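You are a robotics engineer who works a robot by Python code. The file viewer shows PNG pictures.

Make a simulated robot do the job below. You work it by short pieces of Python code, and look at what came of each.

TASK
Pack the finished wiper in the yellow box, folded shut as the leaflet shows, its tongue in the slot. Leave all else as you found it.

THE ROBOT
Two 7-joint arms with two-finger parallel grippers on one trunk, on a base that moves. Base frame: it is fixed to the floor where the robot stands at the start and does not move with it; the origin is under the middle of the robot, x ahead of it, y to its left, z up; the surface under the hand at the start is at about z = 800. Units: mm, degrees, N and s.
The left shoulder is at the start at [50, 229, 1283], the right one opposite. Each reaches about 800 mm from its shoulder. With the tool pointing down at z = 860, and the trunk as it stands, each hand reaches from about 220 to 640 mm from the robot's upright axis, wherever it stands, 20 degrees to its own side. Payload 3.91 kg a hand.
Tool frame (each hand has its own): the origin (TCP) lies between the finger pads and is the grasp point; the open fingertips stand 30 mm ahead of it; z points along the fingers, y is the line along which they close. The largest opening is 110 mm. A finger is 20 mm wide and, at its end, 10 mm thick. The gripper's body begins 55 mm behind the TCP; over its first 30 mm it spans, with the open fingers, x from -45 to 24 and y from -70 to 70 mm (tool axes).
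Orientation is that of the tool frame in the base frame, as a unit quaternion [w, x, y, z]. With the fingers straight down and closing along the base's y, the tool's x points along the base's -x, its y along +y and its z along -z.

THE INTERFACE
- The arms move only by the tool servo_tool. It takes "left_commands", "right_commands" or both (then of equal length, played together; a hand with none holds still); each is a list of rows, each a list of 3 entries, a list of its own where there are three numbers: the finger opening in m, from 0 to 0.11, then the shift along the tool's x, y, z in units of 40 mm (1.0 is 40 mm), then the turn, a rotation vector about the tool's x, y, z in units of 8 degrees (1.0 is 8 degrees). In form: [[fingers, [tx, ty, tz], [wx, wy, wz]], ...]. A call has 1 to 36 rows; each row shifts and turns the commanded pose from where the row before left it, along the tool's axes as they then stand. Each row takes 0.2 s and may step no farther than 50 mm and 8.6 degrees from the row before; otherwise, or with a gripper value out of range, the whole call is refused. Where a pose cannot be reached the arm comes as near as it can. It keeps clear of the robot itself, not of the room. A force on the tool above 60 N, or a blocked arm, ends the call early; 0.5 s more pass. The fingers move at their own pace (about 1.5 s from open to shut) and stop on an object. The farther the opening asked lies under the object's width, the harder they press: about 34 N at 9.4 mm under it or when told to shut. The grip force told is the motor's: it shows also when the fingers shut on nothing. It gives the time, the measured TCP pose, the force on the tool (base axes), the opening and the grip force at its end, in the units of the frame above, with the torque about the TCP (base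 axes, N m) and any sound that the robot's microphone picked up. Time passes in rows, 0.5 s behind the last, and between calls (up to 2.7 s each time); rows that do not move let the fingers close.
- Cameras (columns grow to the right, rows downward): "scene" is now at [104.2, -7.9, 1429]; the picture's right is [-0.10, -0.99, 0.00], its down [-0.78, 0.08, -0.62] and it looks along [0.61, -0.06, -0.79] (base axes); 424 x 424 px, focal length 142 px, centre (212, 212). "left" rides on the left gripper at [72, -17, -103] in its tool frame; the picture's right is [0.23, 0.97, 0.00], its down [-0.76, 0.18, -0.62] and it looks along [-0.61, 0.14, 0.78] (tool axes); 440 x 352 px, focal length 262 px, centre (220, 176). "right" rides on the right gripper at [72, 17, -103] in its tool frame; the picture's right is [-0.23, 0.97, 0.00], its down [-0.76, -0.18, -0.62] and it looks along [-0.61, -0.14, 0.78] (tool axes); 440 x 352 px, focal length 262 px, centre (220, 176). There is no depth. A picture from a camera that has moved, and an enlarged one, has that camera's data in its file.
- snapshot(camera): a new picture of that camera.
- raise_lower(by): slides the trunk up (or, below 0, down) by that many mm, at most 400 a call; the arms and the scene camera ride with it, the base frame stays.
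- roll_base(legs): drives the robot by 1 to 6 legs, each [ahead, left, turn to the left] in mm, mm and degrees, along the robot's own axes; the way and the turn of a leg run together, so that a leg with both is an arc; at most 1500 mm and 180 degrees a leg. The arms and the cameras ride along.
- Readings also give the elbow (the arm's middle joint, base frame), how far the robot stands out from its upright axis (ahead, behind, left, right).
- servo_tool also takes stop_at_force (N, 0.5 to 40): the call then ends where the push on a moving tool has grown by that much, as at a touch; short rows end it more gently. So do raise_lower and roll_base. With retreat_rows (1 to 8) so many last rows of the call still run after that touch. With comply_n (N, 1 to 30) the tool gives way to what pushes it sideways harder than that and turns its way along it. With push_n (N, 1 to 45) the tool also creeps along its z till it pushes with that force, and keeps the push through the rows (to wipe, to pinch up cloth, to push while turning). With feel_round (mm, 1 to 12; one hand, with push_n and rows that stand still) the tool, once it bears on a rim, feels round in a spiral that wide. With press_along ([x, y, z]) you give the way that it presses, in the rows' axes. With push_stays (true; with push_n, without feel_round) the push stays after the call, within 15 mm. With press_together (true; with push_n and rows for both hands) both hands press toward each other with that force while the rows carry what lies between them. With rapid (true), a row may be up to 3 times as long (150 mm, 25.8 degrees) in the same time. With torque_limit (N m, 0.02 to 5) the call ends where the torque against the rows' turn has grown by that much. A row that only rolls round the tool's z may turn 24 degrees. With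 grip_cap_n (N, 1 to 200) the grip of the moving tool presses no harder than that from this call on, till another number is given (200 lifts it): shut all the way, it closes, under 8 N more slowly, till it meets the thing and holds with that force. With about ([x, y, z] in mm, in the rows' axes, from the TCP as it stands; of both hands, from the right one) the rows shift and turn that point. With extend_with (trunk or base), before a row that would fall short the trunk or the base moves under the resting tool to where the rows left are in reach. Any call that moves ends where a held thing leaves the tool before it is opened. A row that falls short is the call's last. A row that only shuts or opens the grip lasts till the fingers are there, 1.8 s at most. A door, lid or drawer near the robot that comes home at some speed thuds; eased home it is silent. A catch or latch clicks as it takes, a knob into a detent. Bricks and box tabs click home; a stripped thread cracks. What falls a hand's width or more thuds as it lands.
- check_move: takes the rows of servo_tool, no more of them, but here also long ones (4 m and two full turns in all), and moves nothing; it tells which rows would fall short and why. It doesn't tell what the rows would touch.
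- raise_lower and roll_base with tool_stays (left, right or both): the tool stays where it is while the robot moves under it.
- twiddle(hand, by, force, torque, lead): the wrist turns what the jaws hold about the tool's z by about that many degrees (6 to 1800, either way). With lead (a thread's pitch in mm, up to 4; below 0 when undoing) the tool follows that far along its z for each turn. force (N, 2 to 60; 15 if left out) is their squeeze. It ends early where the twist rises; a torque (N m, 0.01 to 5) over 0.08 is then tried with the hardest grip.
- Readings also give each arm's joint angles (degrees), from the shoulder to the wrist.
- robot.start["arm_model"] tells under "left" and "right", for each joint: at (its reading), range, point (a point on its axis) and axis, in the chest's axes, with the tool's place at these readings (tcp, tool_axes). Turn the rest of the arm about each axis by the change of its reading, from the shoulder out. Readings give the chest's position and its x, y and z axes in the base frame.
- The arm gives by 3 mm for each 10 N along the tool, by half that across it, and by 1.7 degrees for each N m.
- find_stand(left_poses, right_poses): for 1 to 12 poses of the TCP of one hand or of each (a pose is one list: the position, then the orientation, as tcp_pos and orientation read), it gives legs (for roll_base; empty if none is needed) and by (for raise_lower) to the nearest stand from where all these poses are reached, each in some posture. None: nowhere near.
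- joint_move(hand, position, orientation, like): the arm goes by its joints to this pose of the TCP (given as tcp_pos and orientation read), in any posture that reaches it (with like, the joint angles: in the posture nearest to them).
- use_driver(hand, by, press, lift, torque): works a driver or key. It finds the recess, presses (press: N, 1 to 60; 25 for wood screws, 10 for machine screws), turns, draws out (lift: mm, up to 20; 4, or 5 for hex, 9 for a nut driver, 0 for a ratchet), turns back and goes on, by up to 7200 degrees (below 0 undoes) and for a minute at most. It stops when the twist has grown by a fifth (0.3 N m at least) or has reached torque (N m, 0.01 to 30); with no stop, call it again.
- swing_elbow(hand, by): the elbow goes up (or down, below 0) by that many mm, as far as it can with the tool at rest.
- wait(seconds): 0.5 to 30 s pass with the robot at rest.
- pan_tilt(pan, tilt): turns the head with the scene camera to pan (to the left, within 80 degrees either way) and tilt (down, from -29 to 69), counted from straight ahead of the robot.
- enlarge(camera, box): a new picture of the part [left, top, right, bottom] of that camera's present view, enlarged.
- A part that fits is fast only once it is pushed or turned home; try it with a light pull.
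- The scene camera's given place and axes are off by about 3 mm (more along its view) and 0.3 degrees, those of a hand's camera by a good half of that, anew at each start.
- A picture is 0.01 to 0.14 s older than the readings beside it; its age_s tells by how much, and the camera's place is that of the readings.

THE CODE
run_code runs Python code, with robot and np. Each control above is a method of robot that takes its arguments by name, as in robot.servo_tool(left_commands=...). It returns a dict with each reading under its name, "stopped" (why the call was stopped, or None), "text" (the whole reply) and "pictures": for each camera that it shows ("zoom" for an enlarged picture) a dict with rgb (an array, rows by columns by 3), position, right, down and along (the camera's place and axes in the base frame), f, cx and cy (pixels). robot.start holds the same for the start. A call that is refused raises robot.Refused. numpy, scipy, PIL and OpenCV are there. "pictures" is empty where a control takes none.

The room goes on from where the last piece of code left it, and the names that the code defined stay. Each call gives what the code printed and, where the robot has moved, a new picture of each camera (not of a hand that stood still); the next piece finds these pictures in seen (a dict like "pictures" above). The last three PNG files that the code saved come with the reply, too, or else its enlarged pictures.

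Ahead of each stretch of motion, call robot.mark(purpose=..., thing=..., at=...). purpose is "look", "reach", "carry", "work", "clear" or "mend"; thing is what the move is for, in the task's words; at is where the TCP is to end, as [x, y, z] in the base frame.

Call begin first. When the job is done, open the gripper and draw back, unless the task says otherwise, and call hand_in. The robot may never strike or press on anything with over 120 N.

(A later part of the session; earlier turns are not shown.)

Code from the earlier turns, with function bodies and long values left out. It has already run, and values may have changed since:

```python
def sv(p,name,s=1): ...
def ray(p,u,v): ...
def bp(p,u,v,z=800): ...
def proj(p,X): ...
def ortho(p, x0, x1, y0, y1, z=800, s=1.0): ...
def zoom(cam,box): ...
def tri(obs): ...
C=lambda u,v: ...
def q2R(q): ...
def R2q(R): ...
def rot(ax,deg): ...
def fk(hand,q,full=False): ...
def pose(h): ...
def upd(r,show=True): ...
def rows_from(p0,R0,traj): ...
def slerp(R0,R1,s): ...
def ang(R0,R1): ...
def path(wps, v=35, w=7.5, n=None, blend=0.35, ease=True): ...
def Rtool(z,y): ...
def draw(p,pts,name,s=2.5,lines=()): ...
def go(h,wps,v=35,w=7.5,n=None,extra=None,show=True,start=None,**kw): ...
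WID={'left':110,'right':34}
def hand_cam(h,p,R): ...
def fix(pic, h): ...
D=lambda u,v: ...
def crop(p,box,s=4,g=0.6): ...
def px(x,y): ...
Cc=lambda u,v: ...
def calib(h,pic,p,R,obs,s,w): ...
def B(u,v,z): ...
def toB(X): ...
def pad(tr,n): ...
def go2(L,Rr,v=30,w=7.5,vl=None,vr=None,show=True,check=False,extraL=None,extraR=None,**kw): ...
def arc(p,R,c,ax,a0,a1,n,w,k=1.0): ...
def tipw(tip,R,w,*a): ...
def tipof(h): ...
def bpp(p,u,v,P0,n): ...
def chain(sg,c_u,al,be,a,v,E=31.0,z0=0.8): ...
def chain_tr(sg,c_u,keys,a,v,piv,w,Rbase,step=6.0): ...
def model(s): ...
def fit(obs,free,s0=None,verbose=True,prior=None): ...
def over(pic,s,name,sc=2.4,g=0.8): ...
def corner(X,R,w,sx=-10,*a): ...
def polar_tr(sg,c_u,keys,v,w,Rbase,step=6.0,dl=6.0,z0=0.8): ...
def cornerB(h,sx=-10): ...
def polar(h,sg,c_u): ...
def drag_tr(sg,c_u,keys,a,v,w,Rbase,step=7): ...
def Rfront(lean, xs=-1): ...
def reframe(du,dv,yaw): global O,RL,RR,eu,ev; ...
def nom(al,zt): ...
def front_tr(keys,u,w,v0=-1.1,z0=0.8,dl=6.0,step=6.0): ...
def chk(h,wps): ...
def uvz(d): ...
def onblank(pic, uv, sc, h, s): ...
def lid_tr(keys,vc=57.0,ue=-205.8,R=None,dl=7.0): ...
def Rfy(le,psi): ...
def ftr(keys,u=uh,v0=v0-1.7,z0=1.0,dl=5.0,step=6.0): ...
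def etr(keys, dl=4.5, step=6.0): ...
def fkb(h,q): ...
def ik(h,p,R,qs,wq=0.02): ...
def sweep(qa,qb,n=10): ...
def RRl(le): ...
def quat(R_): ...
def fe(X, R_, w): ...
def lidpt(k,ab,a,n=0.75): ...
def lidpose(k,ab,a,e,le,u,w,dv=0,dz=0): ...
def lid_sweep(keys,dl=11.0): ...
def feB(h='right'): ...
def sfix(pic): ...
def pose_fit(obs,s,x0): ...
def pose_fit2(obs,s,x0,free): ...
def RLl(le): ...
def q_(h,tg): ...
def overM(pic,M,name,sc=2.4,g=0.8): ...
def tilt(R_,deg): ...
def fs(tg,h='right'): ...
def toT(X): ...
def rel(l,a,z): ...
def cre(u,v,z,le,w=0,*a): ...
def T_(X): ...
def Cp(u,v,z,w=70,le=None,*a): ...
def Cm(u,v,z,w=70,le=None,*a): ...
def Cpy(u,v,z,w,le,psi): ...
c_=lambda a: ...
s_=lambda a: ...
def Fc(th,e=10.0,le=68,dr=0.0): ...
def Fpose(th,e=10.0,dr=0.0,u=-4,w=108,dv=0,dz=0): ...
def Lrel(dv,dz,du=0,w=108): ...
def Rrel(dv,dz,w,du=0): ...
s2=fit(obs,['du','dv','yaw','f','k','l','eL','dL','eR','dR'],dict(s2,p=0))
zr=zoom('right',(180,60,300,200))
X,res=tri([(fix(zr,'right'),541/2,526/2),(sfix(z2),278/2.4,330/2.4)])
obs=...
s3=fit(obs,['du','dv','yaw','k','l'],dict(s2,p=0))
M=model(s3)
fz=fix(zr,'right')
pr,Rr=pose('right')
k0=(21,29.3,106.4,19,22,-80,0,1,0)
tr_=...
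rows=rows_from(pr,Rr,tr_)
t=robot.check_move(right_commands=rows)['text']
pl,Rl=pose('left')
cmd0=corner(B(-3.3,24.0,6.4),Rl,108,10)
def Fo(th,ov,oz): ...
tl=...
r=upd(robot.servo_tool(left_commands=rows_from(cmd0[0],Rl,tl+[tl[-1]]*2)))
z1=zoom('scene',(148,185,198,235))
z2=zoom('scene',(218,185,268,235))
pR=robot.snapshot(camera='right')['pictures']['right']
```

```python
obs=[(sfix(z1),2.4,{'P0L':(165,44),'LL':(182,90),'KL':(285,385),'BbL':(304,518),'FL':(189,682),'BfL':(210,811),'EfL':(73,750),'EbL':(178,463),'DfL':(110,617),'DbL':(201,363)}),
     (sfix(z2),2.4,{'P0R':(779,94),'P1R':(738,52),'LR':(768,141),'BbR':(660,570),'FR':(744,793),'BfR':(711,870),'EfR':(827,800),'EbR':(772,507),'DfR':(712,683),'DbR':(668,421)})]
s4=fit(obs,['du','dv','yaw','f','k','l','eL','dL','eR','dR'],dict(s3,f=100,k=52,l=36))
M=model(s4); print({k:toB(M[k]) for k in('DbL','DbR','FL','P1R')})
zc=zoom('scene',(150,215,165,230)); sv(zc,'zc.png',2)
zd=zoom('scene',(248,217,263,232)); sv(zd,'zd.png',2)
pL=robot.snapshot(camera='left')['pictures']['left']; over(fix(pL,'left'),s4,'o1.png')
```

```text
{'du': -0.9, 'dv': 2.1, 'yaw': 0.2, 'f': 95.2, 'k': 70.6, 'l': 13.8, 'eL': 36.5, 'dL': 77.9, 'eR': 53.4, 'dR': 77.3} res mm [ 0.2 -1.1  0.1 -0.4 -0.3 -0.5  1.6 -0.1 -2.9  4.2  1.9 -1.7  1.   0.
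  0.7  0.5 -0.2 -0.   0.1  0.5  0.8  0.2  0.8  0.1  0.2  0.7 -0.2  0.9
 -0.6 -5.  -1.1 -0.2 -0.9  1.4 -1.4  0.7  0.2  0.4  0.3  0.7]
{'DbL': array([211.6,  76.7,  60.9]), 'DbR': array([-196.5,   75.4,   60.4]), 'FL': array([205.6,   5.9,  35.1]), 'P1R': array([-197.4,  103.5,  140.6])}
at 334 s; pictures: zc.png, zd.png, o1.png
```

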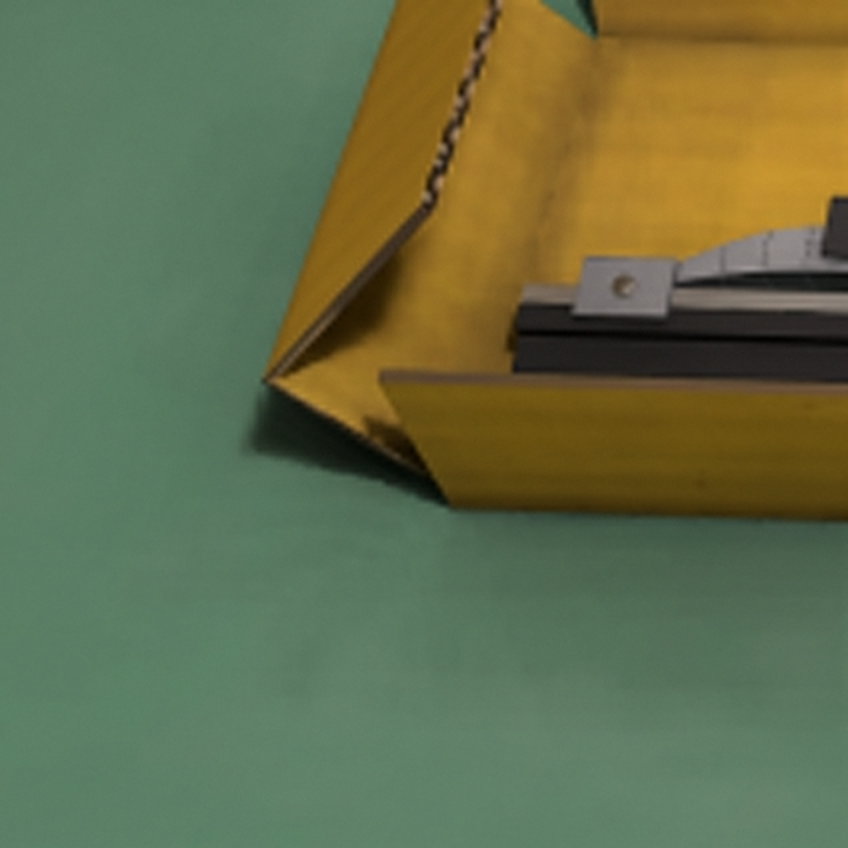

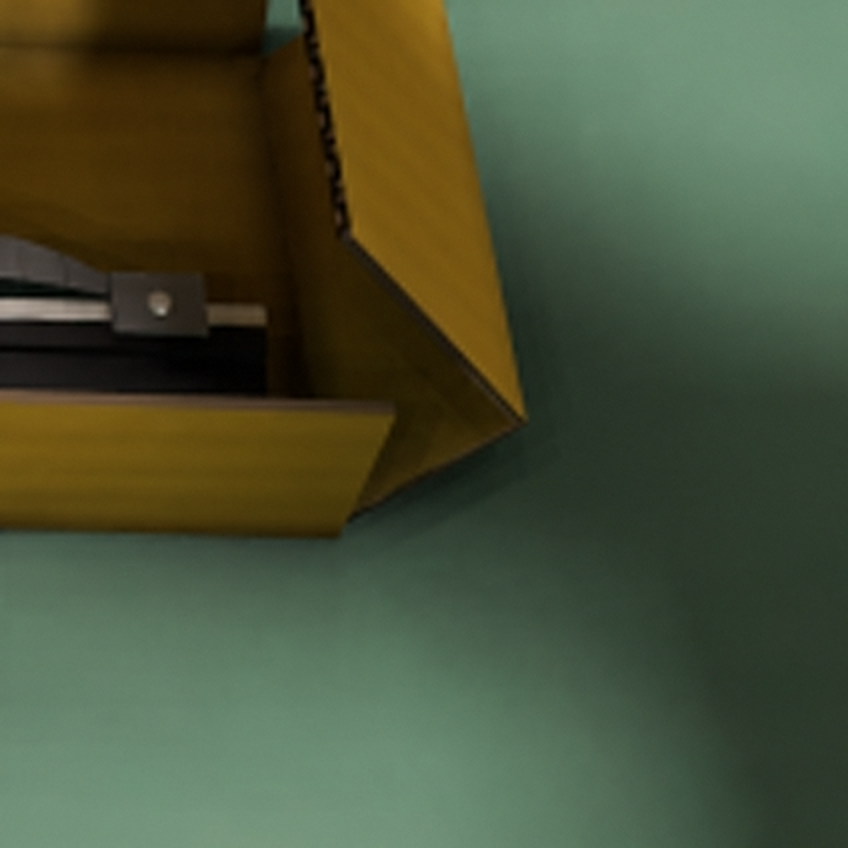

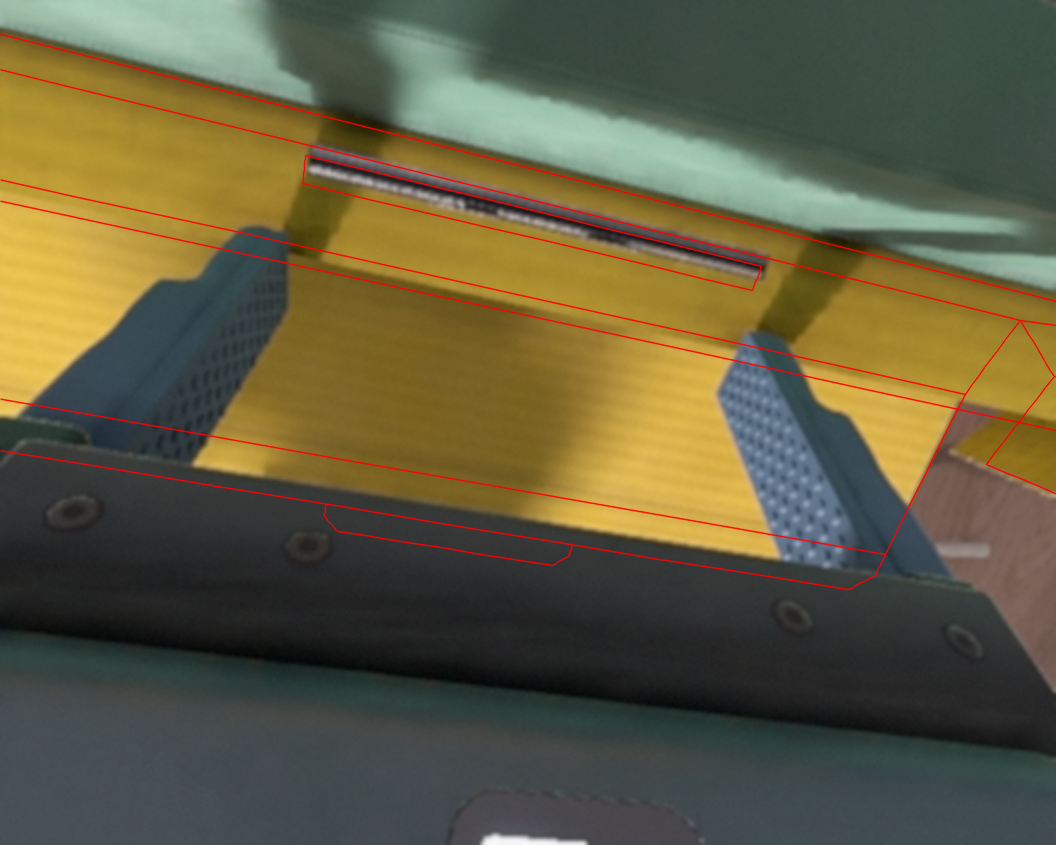

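```python
z1=zoom('scene',(148,183,198,233)); sv(z1,'z1.png',2.4)
z2=zoom('scene',(218,183,268,233)); sv(z2,'z2.png',2.4)
pR=robot.snapshot(camera='right')['pictures']['right']; sv(pR,'right.png',2.4)
```

```text
at 334 s; pictures: z1.png, z2.png, right.png
```

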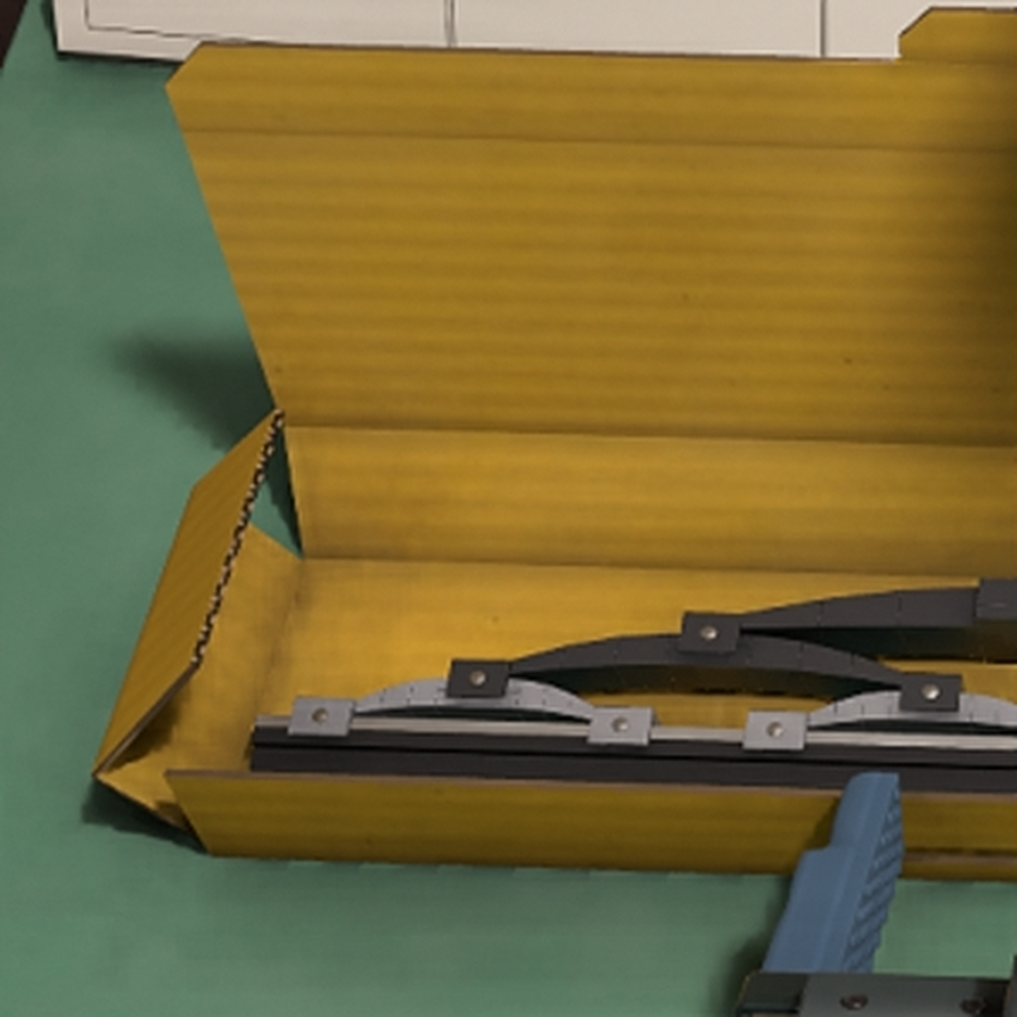

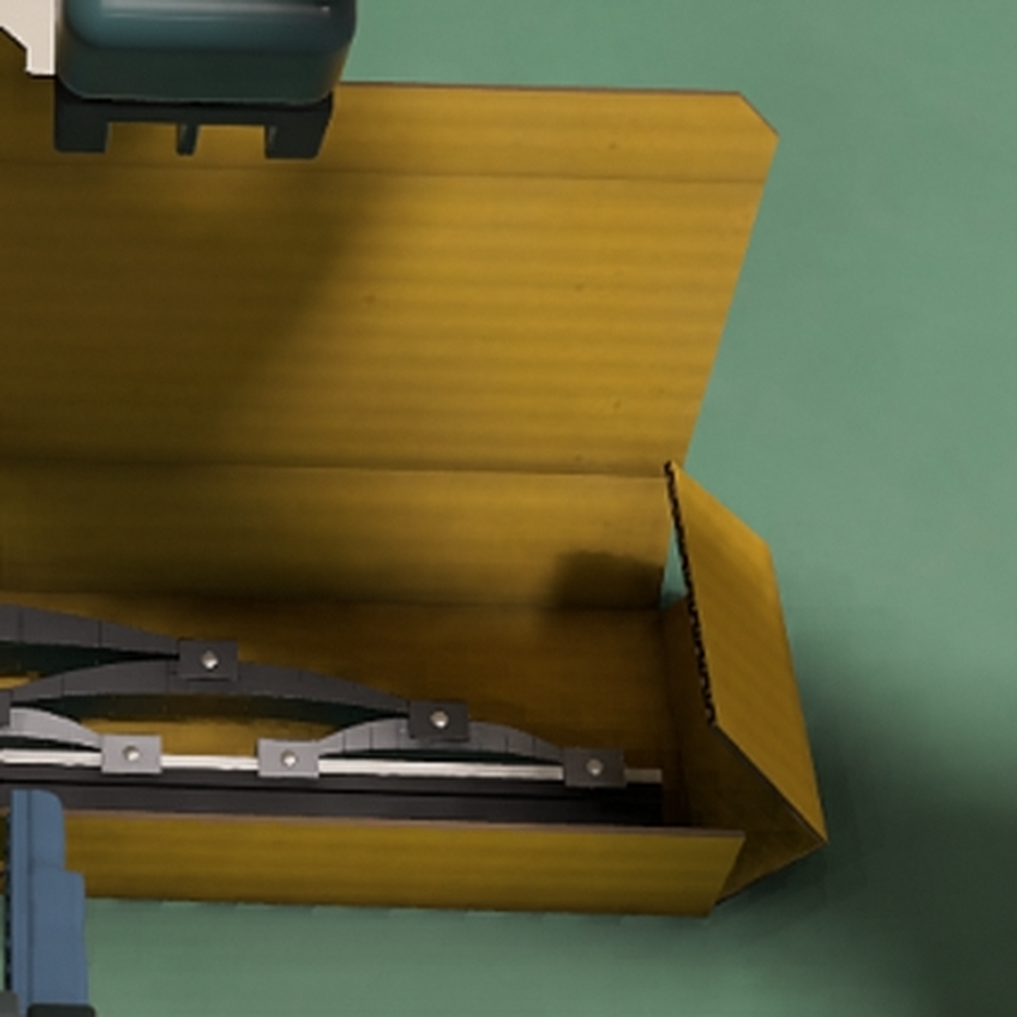

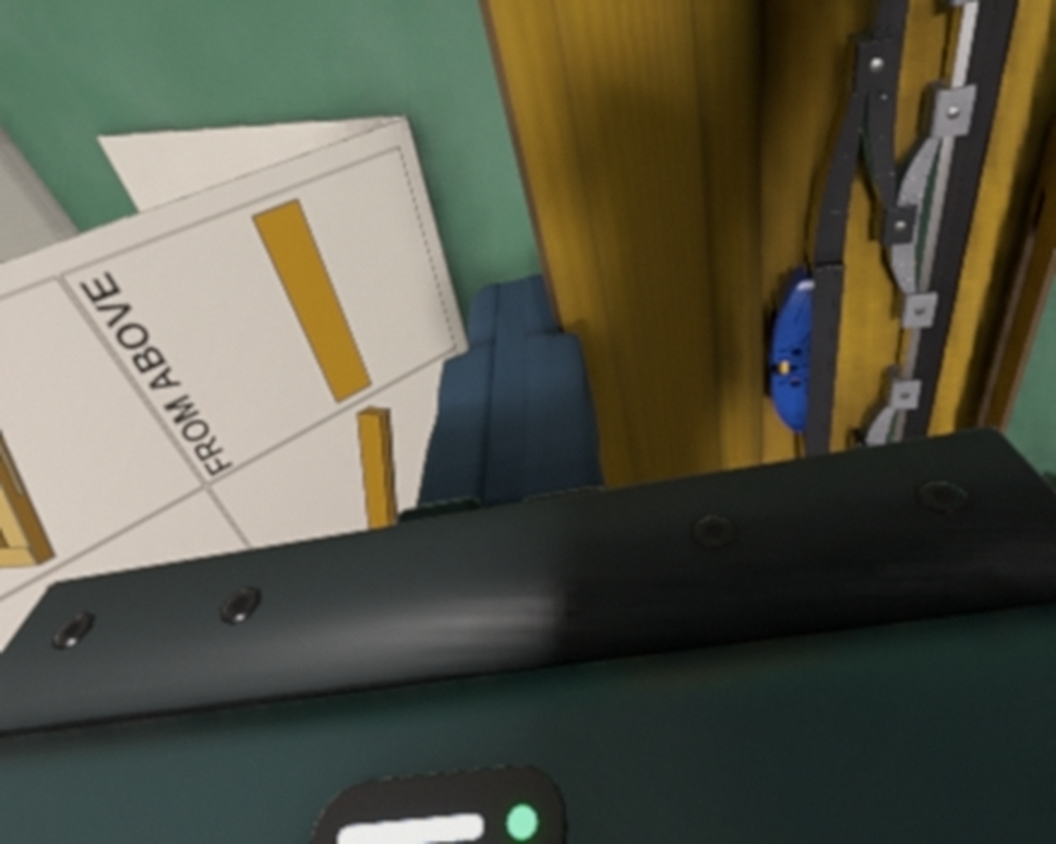

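```python
obs=[(sfix(z1),2.4,{'P0L':(165,86),'P1L':(202,42),'T0L':(899,59),'T2L':(931,8),'LL':(182,130),'KL':(285,426),'BbL':(304,558),'FL':(166,772),'BfL':(209,851),'EfL':(94,776),'EbL':(192,486),'DfL':(196,663),'DbL':(281,410)}),
     (sfix(z2),2.4,{'P0R':(778,135),'P1R':(738,92),'T0R':(27,75),'LR':(767,182),'BbR':(660,610),'FR':(744,833),'BfR':(711,911),'EfR':(827,841),'EbR':(772,548),'DfR':(712,724),'DbR':(668,462)})]
s4=fit(obs,['du','dv','yaw','f','k','l','p','eL','dL','eR','dR'],dict(s3,f=80,k=52,l=36))
M=model(s4); print({k:toB(M[k]) for k in('DbL','DbR','FL','P1R','KR')})
over(fix(pR,'right'),s4,'o1.png')
pr,Rr=pose('right'); print('edge in tool',np.round(Rr.T@(B(-82,*toB(M['P1R'])[1:])-pr),1))
fR=fix(pR,'right')
# edge line seen by the right camera, cut with the finger's side plane y=10.5
for uv in((480,0),(520,165),(558,325)):
    d=ray(fR,uv[0]/2.4,uv[1]/2.4); o=Rr.T@(fR['position']-pr); dd=Rr.T@d
    for yy in (10.,12.): t=(yy-o[1])/dd[1]; print(yy,np.round(o+t*dd,1),end=' ')
    print()
```

```text
{'du': -0.9, 'dv': 2.3, 'yaw': -0.0, 'f': 83.9, 'k': 68.3, 'l': 17.0, 'p': -0.9, 'eL': 53.2, 'dL': 77.9, 'eR': 51.6, 'dR': 79.9} res mm [-0.2 -0.8 -0.3  0.1 -0.1  0.1 -1.3  0.  -0.2  0.3 -0.3 -0.9  1.2  0.5
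 -0.1 -0.1  2.  -1.   0.5  0.3  1.4  1.2 -0.3  0.4 -0.2  0.5  0.4 -0.3
  0.2 -0.2  0.2 -0.3 -0.2  0.2 -0.6  0.3  0.3 -0.  -1.2 -1.1 -0.4  0.8
 -1.1  0.3  0.3  0.2  0.1  0.6]
{'DbL': array([194.4,  76. ,  60.1]), 'DbR': array([-196.7,   76.3,   59.5]), 'FL': array([205.6,  -1.5,  35. ]), 'P1R': array([-197. ,  104.5,  140.2]), 'KR': array([-207.4,   95.4,   34.8])}
edge in tool [-0.5 11.   3.6]
10.0 [ 62.2  10.  -14.6] 12.0 [ 63.8  12.  -39.1] 
10.0 [ 42.7  10.  -12.5] 12.0 [ 49.8  12.  -37.6] 
10.0 [ 16.4  10.  -11.3] 12.0 [ 30.9  12.  -36.7]
at 334 s; pictures: o1.png
```

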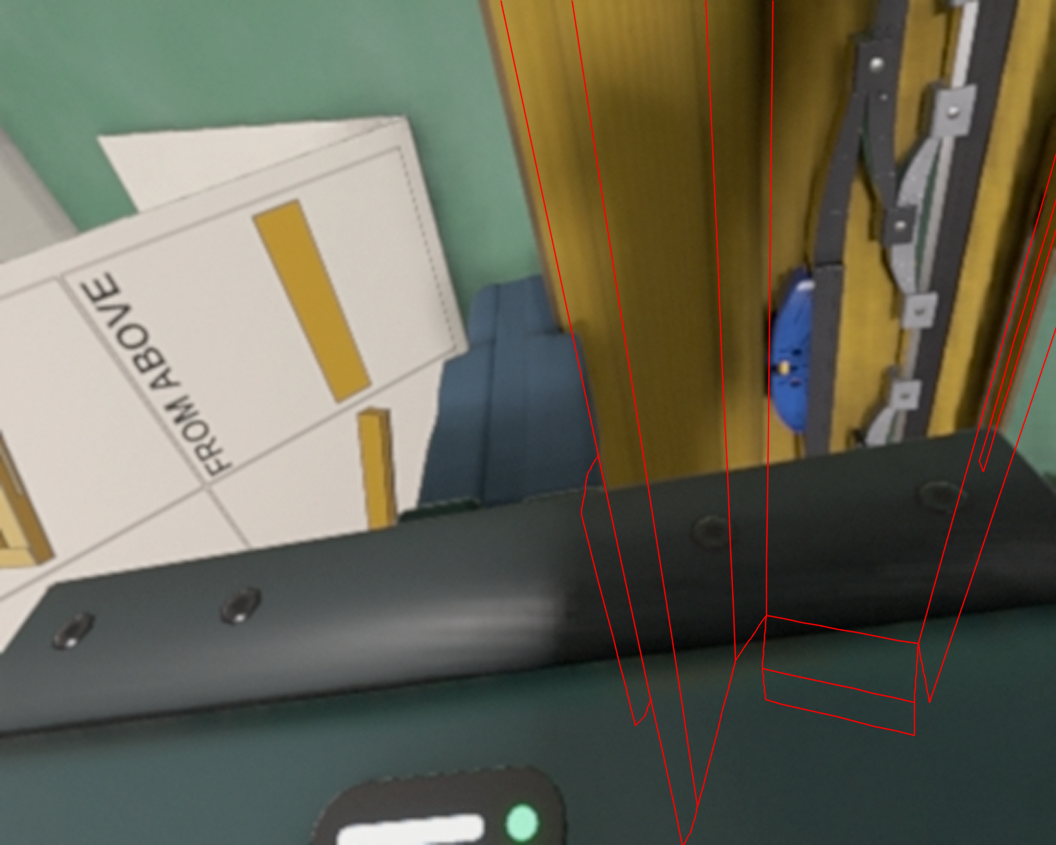

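```python
reframe(s4['du'],s4['dv'],0); BX=dict(s4,du=0,dv=0,yaw=0)
pr,Rr=pose('right'); print(toB(pr+Rr@np.array([0,10,30.])))
def FE(v,z,le,w=0,u=-80): return fe(B(u,v,z),RRl(le),w)
def lin(keys,dl=8.0,f=FE):
    out=[]
    for k0,k1 in zip(keys[:-1],keys[1:]):
        k0=np.array(k0,float);k1=np.array(k1,float)
        a,b=f(*k0),f(*k1); n=int(np.ceil(max(np.linalg.norm(k1[:2]-k0[:2])/dl,np.linalg.norm(a[0]-b[0])/(2*dl),ang(a[1],b[1])/6,0.01)))
        out+=[f(*(k0+s*(k1-k0))) for s in np.linspace(0,1,n+1)[1:]]
    return out
tr_=[FE(110,116,21.5)]+lin([(110,116,21.5),(95,115.5,18),(80,113,14),(63,107,8),(53,94,4)],dl=8)
rows=rows_from(pr,Rr,tr_); t=robot.check_move(right_commands=rows)['text']; print(len(rows),t[:200])
if t.startswith('every'):
    robot.mark(purpose='work',thing='lid of the yellow box: fold it over',at=[float(x) for x in tr_[-1][0]])
    r=upd(robot.servo_tool(right_commands=rows,stop_at_force=14))
    pr,Rr=pose('right')
    print(toB(pr+Rr@np.array([0,10,30.])),cornerB('left',10),uvz(np.array(r['left_ft_force'])),uvz(np.array(r['right_ft_force'])))
    z1=zoom('scene',(143,185,193,235)); sv(z1,'z1.png',2.4)
    z2=zoom('scene',(222,185,272,235)); sv(z2,'z2.png',2.4)
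```

```text
[-81.5 113.  116. ]
11 every row is in reach
t 336.7 stopped: stopped in row 11 (right hand): the force on the tool changed by as much as was asked; the commanded pose now lies on the row's line, as far along as the tool got
  left [833.0, 249.7, 848.5] F [-0.1, 0.5, 0.5] M [-0.01, 0.04, -0.08] w 107.2 g 0.1 q [46.9, 22.6, -102.4, 112.4, -24.5, -91.9, 100.2]
  right [759.5, 141.9, 938.5] F [-0.6, -1.3, 0.1] M [-0.01, 0.0, -0.02] w 0.0 g 27.0 q [74.9, 19.3, -79.2, 85.0, 69.9, -91.8, -23.9]
  | right joints allow a turn about the tool's z of: [210.0, -150.0]
  | stopped in row 11 (right hand): the force on the tool changed by as much as was asked; the commanded pose now lies on the row's line, as far along as the tool got
[-80.1  60.5 107.6] [ -2.1 -13.3  27.4] [-0.08 -0.5   0.5 ] [-0.66  1.27  0.1 ]
at 337 s; pictures: scene, right, z1.png, z2.png
```

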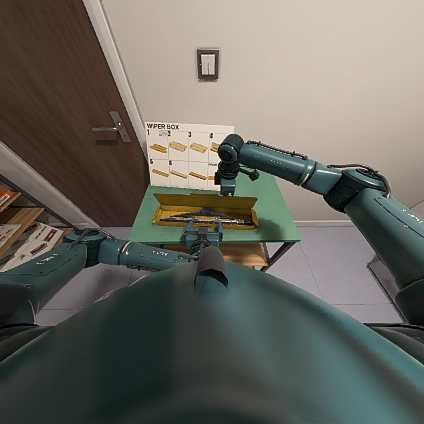

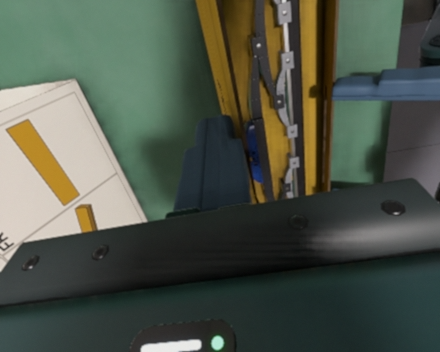

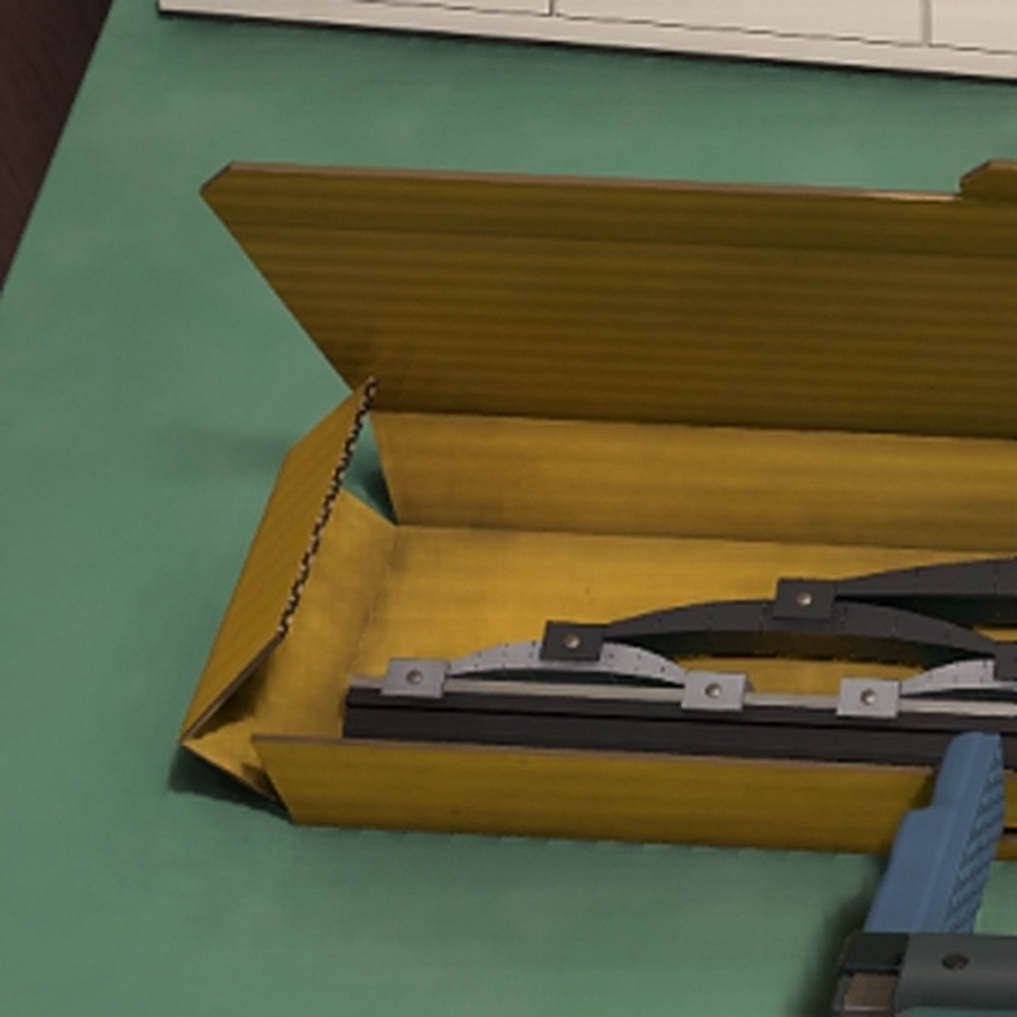

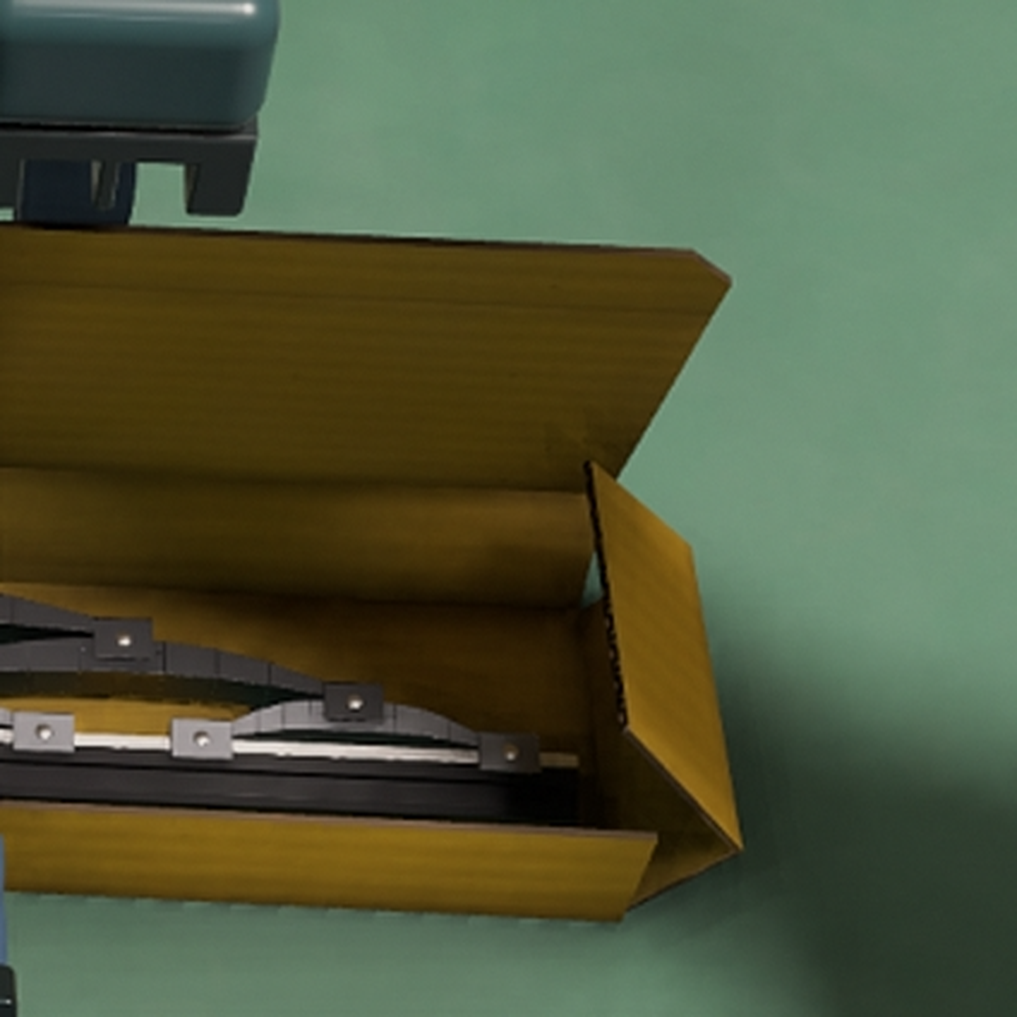

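```python
obs=[(sfix(z1),2.4,{'P0L':(200,190),'P1L':(232,164),'T0L':(961,196),'T2L':(992,161),'LL':(227,224),'KL':(371,411),'BbL':(399,524),'FL':(252,737),'BfL':(294,819),'EfL':(179,742),'EbL':(286,453),'DfL':(283,632),'DbL':(374,379)}),
     (sfix(z2),2.4,{'P0R':(732,282),'P1R':(693,251),'LR':(711,313),'BbR':(581,606),'FR':(657,834),'BfR':(624,916),'EfR':(743,849),'EbR':(692,546),'DfR':(624,730),'DbR':(588,462)})]
s5=fit(obs,['du','dv','yaw','f','k','l','p','eL','dL','eR','dR'],dict(BX,k=85,l=25))
M=model(s5); print({k:toB(M[k]) for k in('DbL','DbR','FL','FR','P1R','LR','KR','KL')})
pR=robot.snapshot(camera='right')['pictures']['right']
over(fix(pR,'right'),s5,'o1.png')
zr=zoom('right',(170,70,300,200)); sv(zr,'zr.png',2)
pr,Rr=pose('right'); t=0.3
X=M['P1R']+(M['P1L']-M['P1R'])*t; print(toB(X),'edge in tool',np.round(Rr.T@(X-pr),1)); X=M['LR']+(M['LL']-M['LR'])*t; print('P crease in tool',np.round(Rr.T@(X-pr),1)); print(uvz(Rr[:,2]))
```

```text
{'du': 2.7, 'dv': -6.7, 'yaw': 1.2, 'f': 85.2, 'k': 80.5, 'l': 24.4, 'p': -1.6, 'eL': 52.5, 'dL': 79.0, 'eR': 51.3, 'dR': 80.6} res mm [-0.1  0.1 -0.1  0.1  0.1 -0.2 -1.2 -0.  -0.6 -0.  -0.7 -0.8  1.2  0.7
 -0.1 -0.2  2.3 -1.1  0.6  0.5  1.4  0.9 -0.5  0.6 -0.   0.5  0.  -0.3
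 -0.3 -0.   0.6 -0.  -0.7  0.7  0.2  0.1 -1.1 -1.4 -0.6  0.5 -0.5  0.7
  0.3 -0.1 -0.1  0.4]
{'DbL': array([196.5,  71.2,  59.7]), 'DbR': array([-194.4,   63.1,   59.1]), 'FL': array([209.2,  -5.3,  35.1]), 'FR': array([-203.7,  -13.9,   35.1]), 'P1R': array([-194.7,   48.1,  139.3]), 'LR': array([-205.1,   53.1,  117.3]), 'KR': array([-205.5,   74.5,   36.9]), 'KL': array([207.4,  83.1,  36.9])}
[-77.   50.6 139.3] edge in tool [-3.1 16.7 -2.5]
P crease in tool [ 1.2 13.8 19.9]
[ 0.    0.1  -0.99]
at 337 s; pictures: o1.png, zr.png
```

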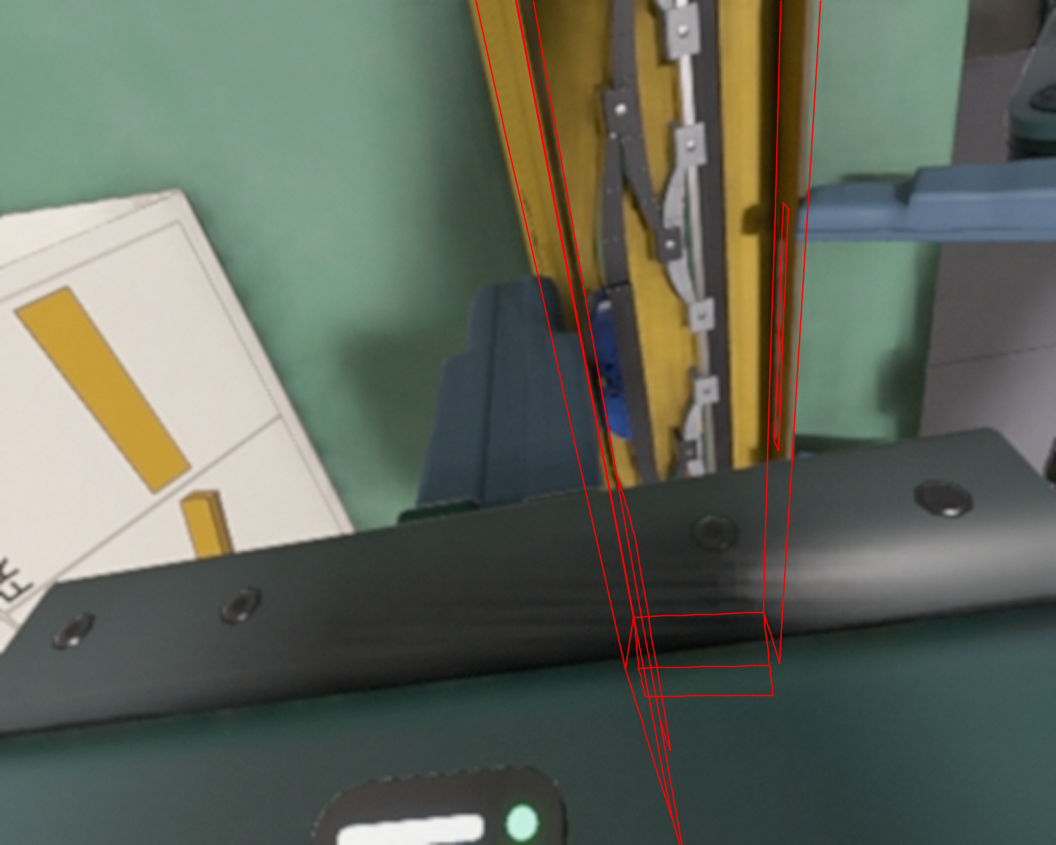

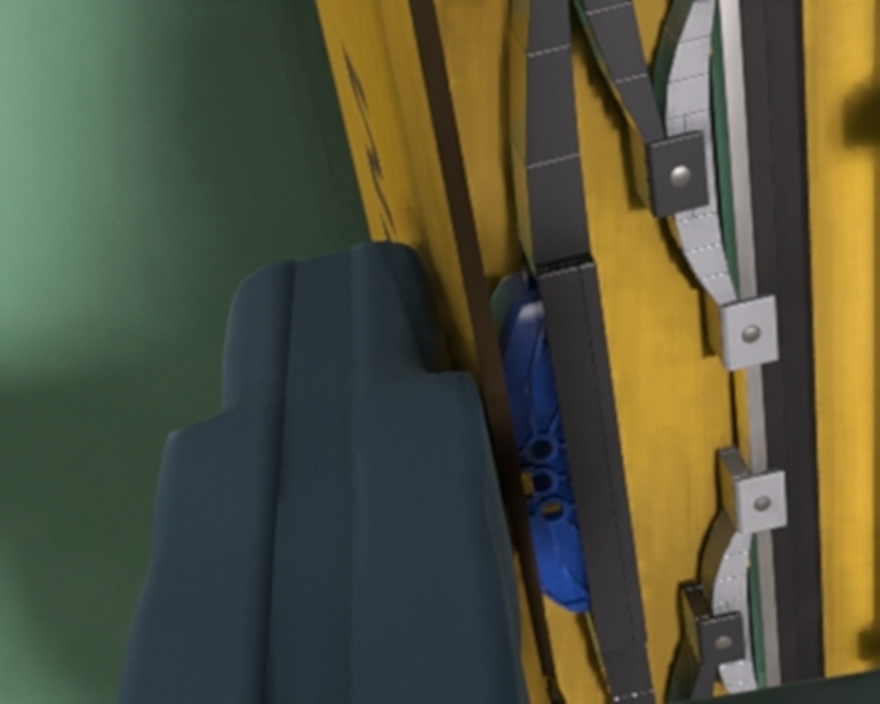

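```python
reframe(s5['du'],s5['dv'],s5['yaw']); BX=dict(s5,du=0,dv=0,yaw=0)
pr,Rr=pose('right'); f0=toB(pr+Rr@np.array([0,10,30.])); print(f0,cornerB('left',10))
tr_=lin([(f0[1],f0[2],5.5,0,f0[0]),(63,102,3,0,-82),(57,93,1,0,-82),(52.5,85,0,0,-82)],dl=5)
rows=rows_from(pr,Rr,tr_)
robot.mark(purpose='work',thing='lid of the yellow box: fold it over',at=[float(x) for x in tr_[-1][0]])
r=upd(robot.servo_tool(right_commands=rows,stop_at_force=20))
pr,Rr=pose('right')
print(toB(pr+Rr@np.array([0,10,30.])),cornerB('left',10),uvz(np.array(r['left_ft_force'])),uvz(np.array(r['right_ft_force'])))
z1=zoom('scene',(143,188,193,238)); sv(z1,'z1.png',2.4)
z2=zoom('scene',(222,188,272,238)); sv(z2,'z2.png',2.4)
```

```text
[-81.4  68.9 107.6] [-4.9 -6.5 27.4]
t 338.6 stopped: None
  left [833.0, 249.7, 848.7] F [0.1, 0.2, 0.1] M [0.02, 0.05, 0.0] w 107.0 g 0.0 q [46.9, 22.5, -102.4, 112.4, -24.6, -91.9, 100.2]
  right [758.4, 154.8, 916.8] F [0.1, 0.0, 5.5] M [-0.01, 0.02, 0.0] w 0.0 g 27.0 q [72.5, 18.3, -79.0, 82.0, 73.2, -93.0, -25.0]
  | right joints allow a turn about the tool's z of: [210.0, -150.0]
[-82.2  52.8  86.8] [-4.8 -6.5 27.6] [ 0.11 -0.2   0.1 ] [0.1 0.  5.5]
at 339 s; pictures: scene, right, z1.png, z2.png
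```

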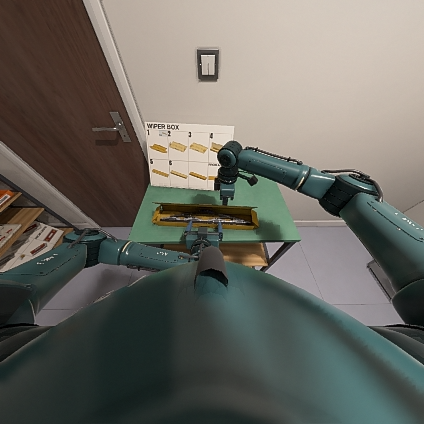

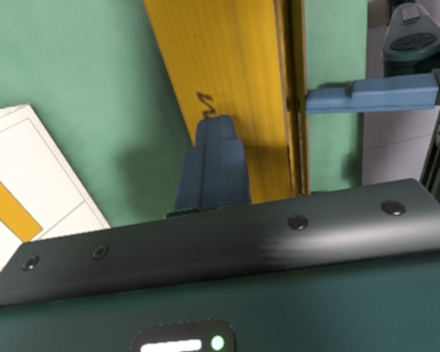

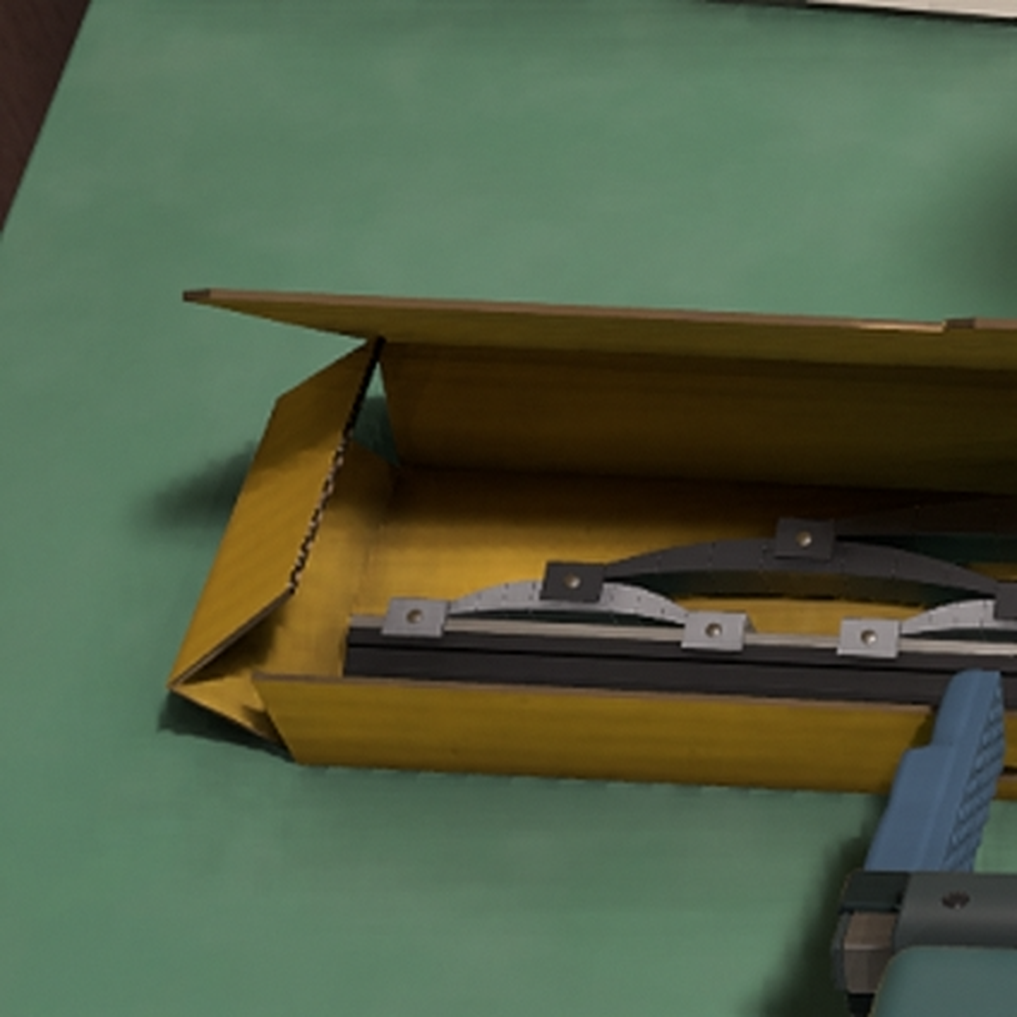

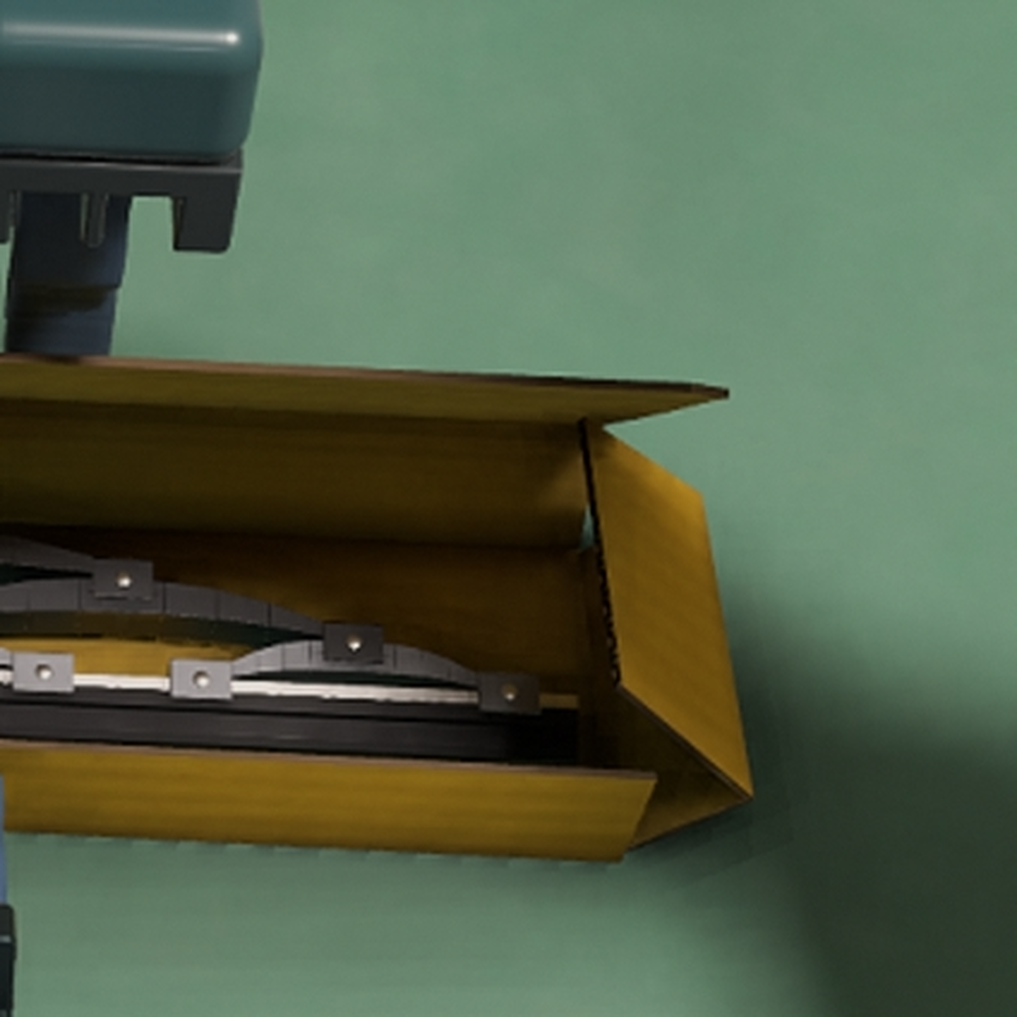

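```python
obs=[(sfix(z1),2.4,{'P0L':(183,297),'P1L':(209,295),'T0L':(944,328),'BbL':(400,465),'FL':(252,676),'BfL':(294,759),'EfL':(168,688),'EbL':(277,399),'DfL':(292,591),'DbL':(380,340)}),
     (sfix(z2),2.4,{'P0R':(729,394),'P1R':(693,387),'BbR':(580,548),'FR':(657,775),'BfR':(624,856),'EfR':(753,797),'EbR':(702,493),'DfR':(617,685),'DbR':(583,421)})]
s6=fit(obs,['du','dv','yaw','f','k','l','eL','dL','eR','dR'],dict(BX,k=70,l=55,p=0))
M=model(s6); print({k:toB(M[k]) for k in('DbL','DbR','FL','FR','P1R','LR','KR','KL')})
pR=robot.snapshot(camera='right')['pictures']['right']
over(fix(pR,'right'),s6,'o1.png')
pr,Rr=pose('right'); f0=toB(pr+Rr@np.array([0,10,30.])); print('a',np.linalg.norm(f0[1:]-toB(M['KR'])[1:]))
```

```text
{'du': 0.2, 'dv': -0.5, 'yaw': 0.0, 'f': 85.5, 'k': 74.0, 'l': 52.5, 'eL': 45.1, 'dL': 92.1, 'eR': 44.1, 'dR': 92.6} res mm [-0.5  0.1  0.   0.   0.3 -0.1  0.8  0.5 -0.2  0.   2.1 -1.   0.7  0.6
  1.1  1.2 -0.5  0.3  0.4 -0.1  0.1 -0.2 -0.7  0.1 -0.7  0.4 -0.1 -0.1
 -1.4 -1.2 -0.7  0.5 -0.8  1.   0.3  0.1 -0.3 -0.1]
{'DbL': array([195.3,  73.5,  53.9]), 'DbR': array([-195.6,   73.4,   53.8]), 'FL': array([206.7,  -3.1,  35.1]), 'FR': array([-206.3,   -3.2,   35.1]), 'P1R': array([-196. ,   26.1,  121. ]), 'LR': array([-206.3,   39.5,  102.9]), 'KR': array([-206.3,   89.1,   36. ]), 'KL': array([206.7,  89.2,  36. ])}
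a 62.43660785148405
at 339 s; pictures: o1.png
```

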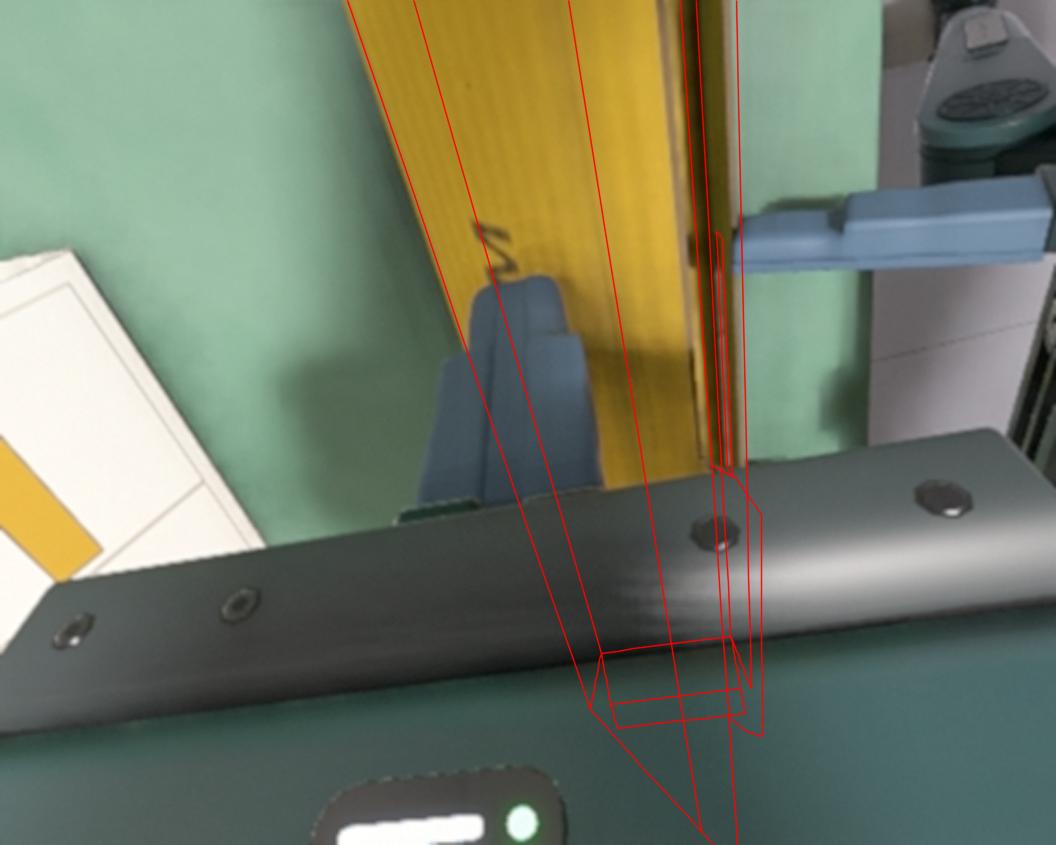

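```python
BX=dict(s6)
pl,Rl=pose('left'); pr,Rr=pose('right'); f0=toB(pr+Rr@np.array([0,10,30.]))
TR=[FE(50.5,83,0,0,-82),FE(48,78.5,0,0,-82),FE(45.5,74,0,8,-82),FE(43,69.5,0,16,-82),FE(40.5,65.5,0,24,-82),FE(38,61.5,0,32,-82),FE(35.5,57.5,0,40,-82),FE(33.5,54.5,0,40,-82),FE(32.5,53,0,40,-82)]
TL=path([(pl,Rl,108),Cm(-8,-30,45,90),Cm(-15,-54,42,50)],n=len(TR))
a=dict(left_commands=rows_from(pl,Rl,TL),right_commands=rows_from(pr,Rr,TR))
t=robot.check_move(**a)['text']; print(t[:200])
if t.startswith('every'):
    robot.mark(purpose='work',thing='lid of the yellow box: fold it over',at=[float(x) for x in TR[-1][0]])
    r=upd(robot.servo_tool(**a)); WID['left']=50; WID['right']=40
    pr,Rr=pose('right')
    print(toB(pr+Rr@np.array([0,10+r['right_width']/2,30.])),cornerB('left',-10),uvz(np.array(r['left_ft_force'])),uvz(np.array(r['right_ft_force'])))
    z1=zoom('scene',(143,192,193,242)); sv(z1,'z1.png',2.4)
    z2=zoom('scene',(222,192,272,242)); sv(z2,'z2.png',2.4)
```

```text
every row is in reach
t 340.8 stopped: None
  left [821.5, 304.7, 843.5] F [-0.6, 0.6, -0.3] M [0.0, 0.02, 0.02] w 49.5 g 0.0 q [42.4, 20.8, -107.3, 116.3, -31.8, -99.1, 100.1]
  right [759.3, 155.6, 882.7] F [-0.5, 0.6, 3.3] M [0.14, -0.03, 0.0] w 40.3 g 0.7 q [69.4, 17.8, -80.5, 79.8, 70.6, -89.5, -26.1]
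  | left joints allow a turn about the tool's z of: [320.0, -90.0]
  | right joints allow a turn about the tool's z of: [220.0, -140.0]
[-81.1  31.8  52.9] [-15.2 -53.8  41.4] [-0.58 -0.61 -0.3 ] [-0.48 -0.61  3.3 ]
at 342 s; pictures: scene, right, left, z1.png, z2.png
```

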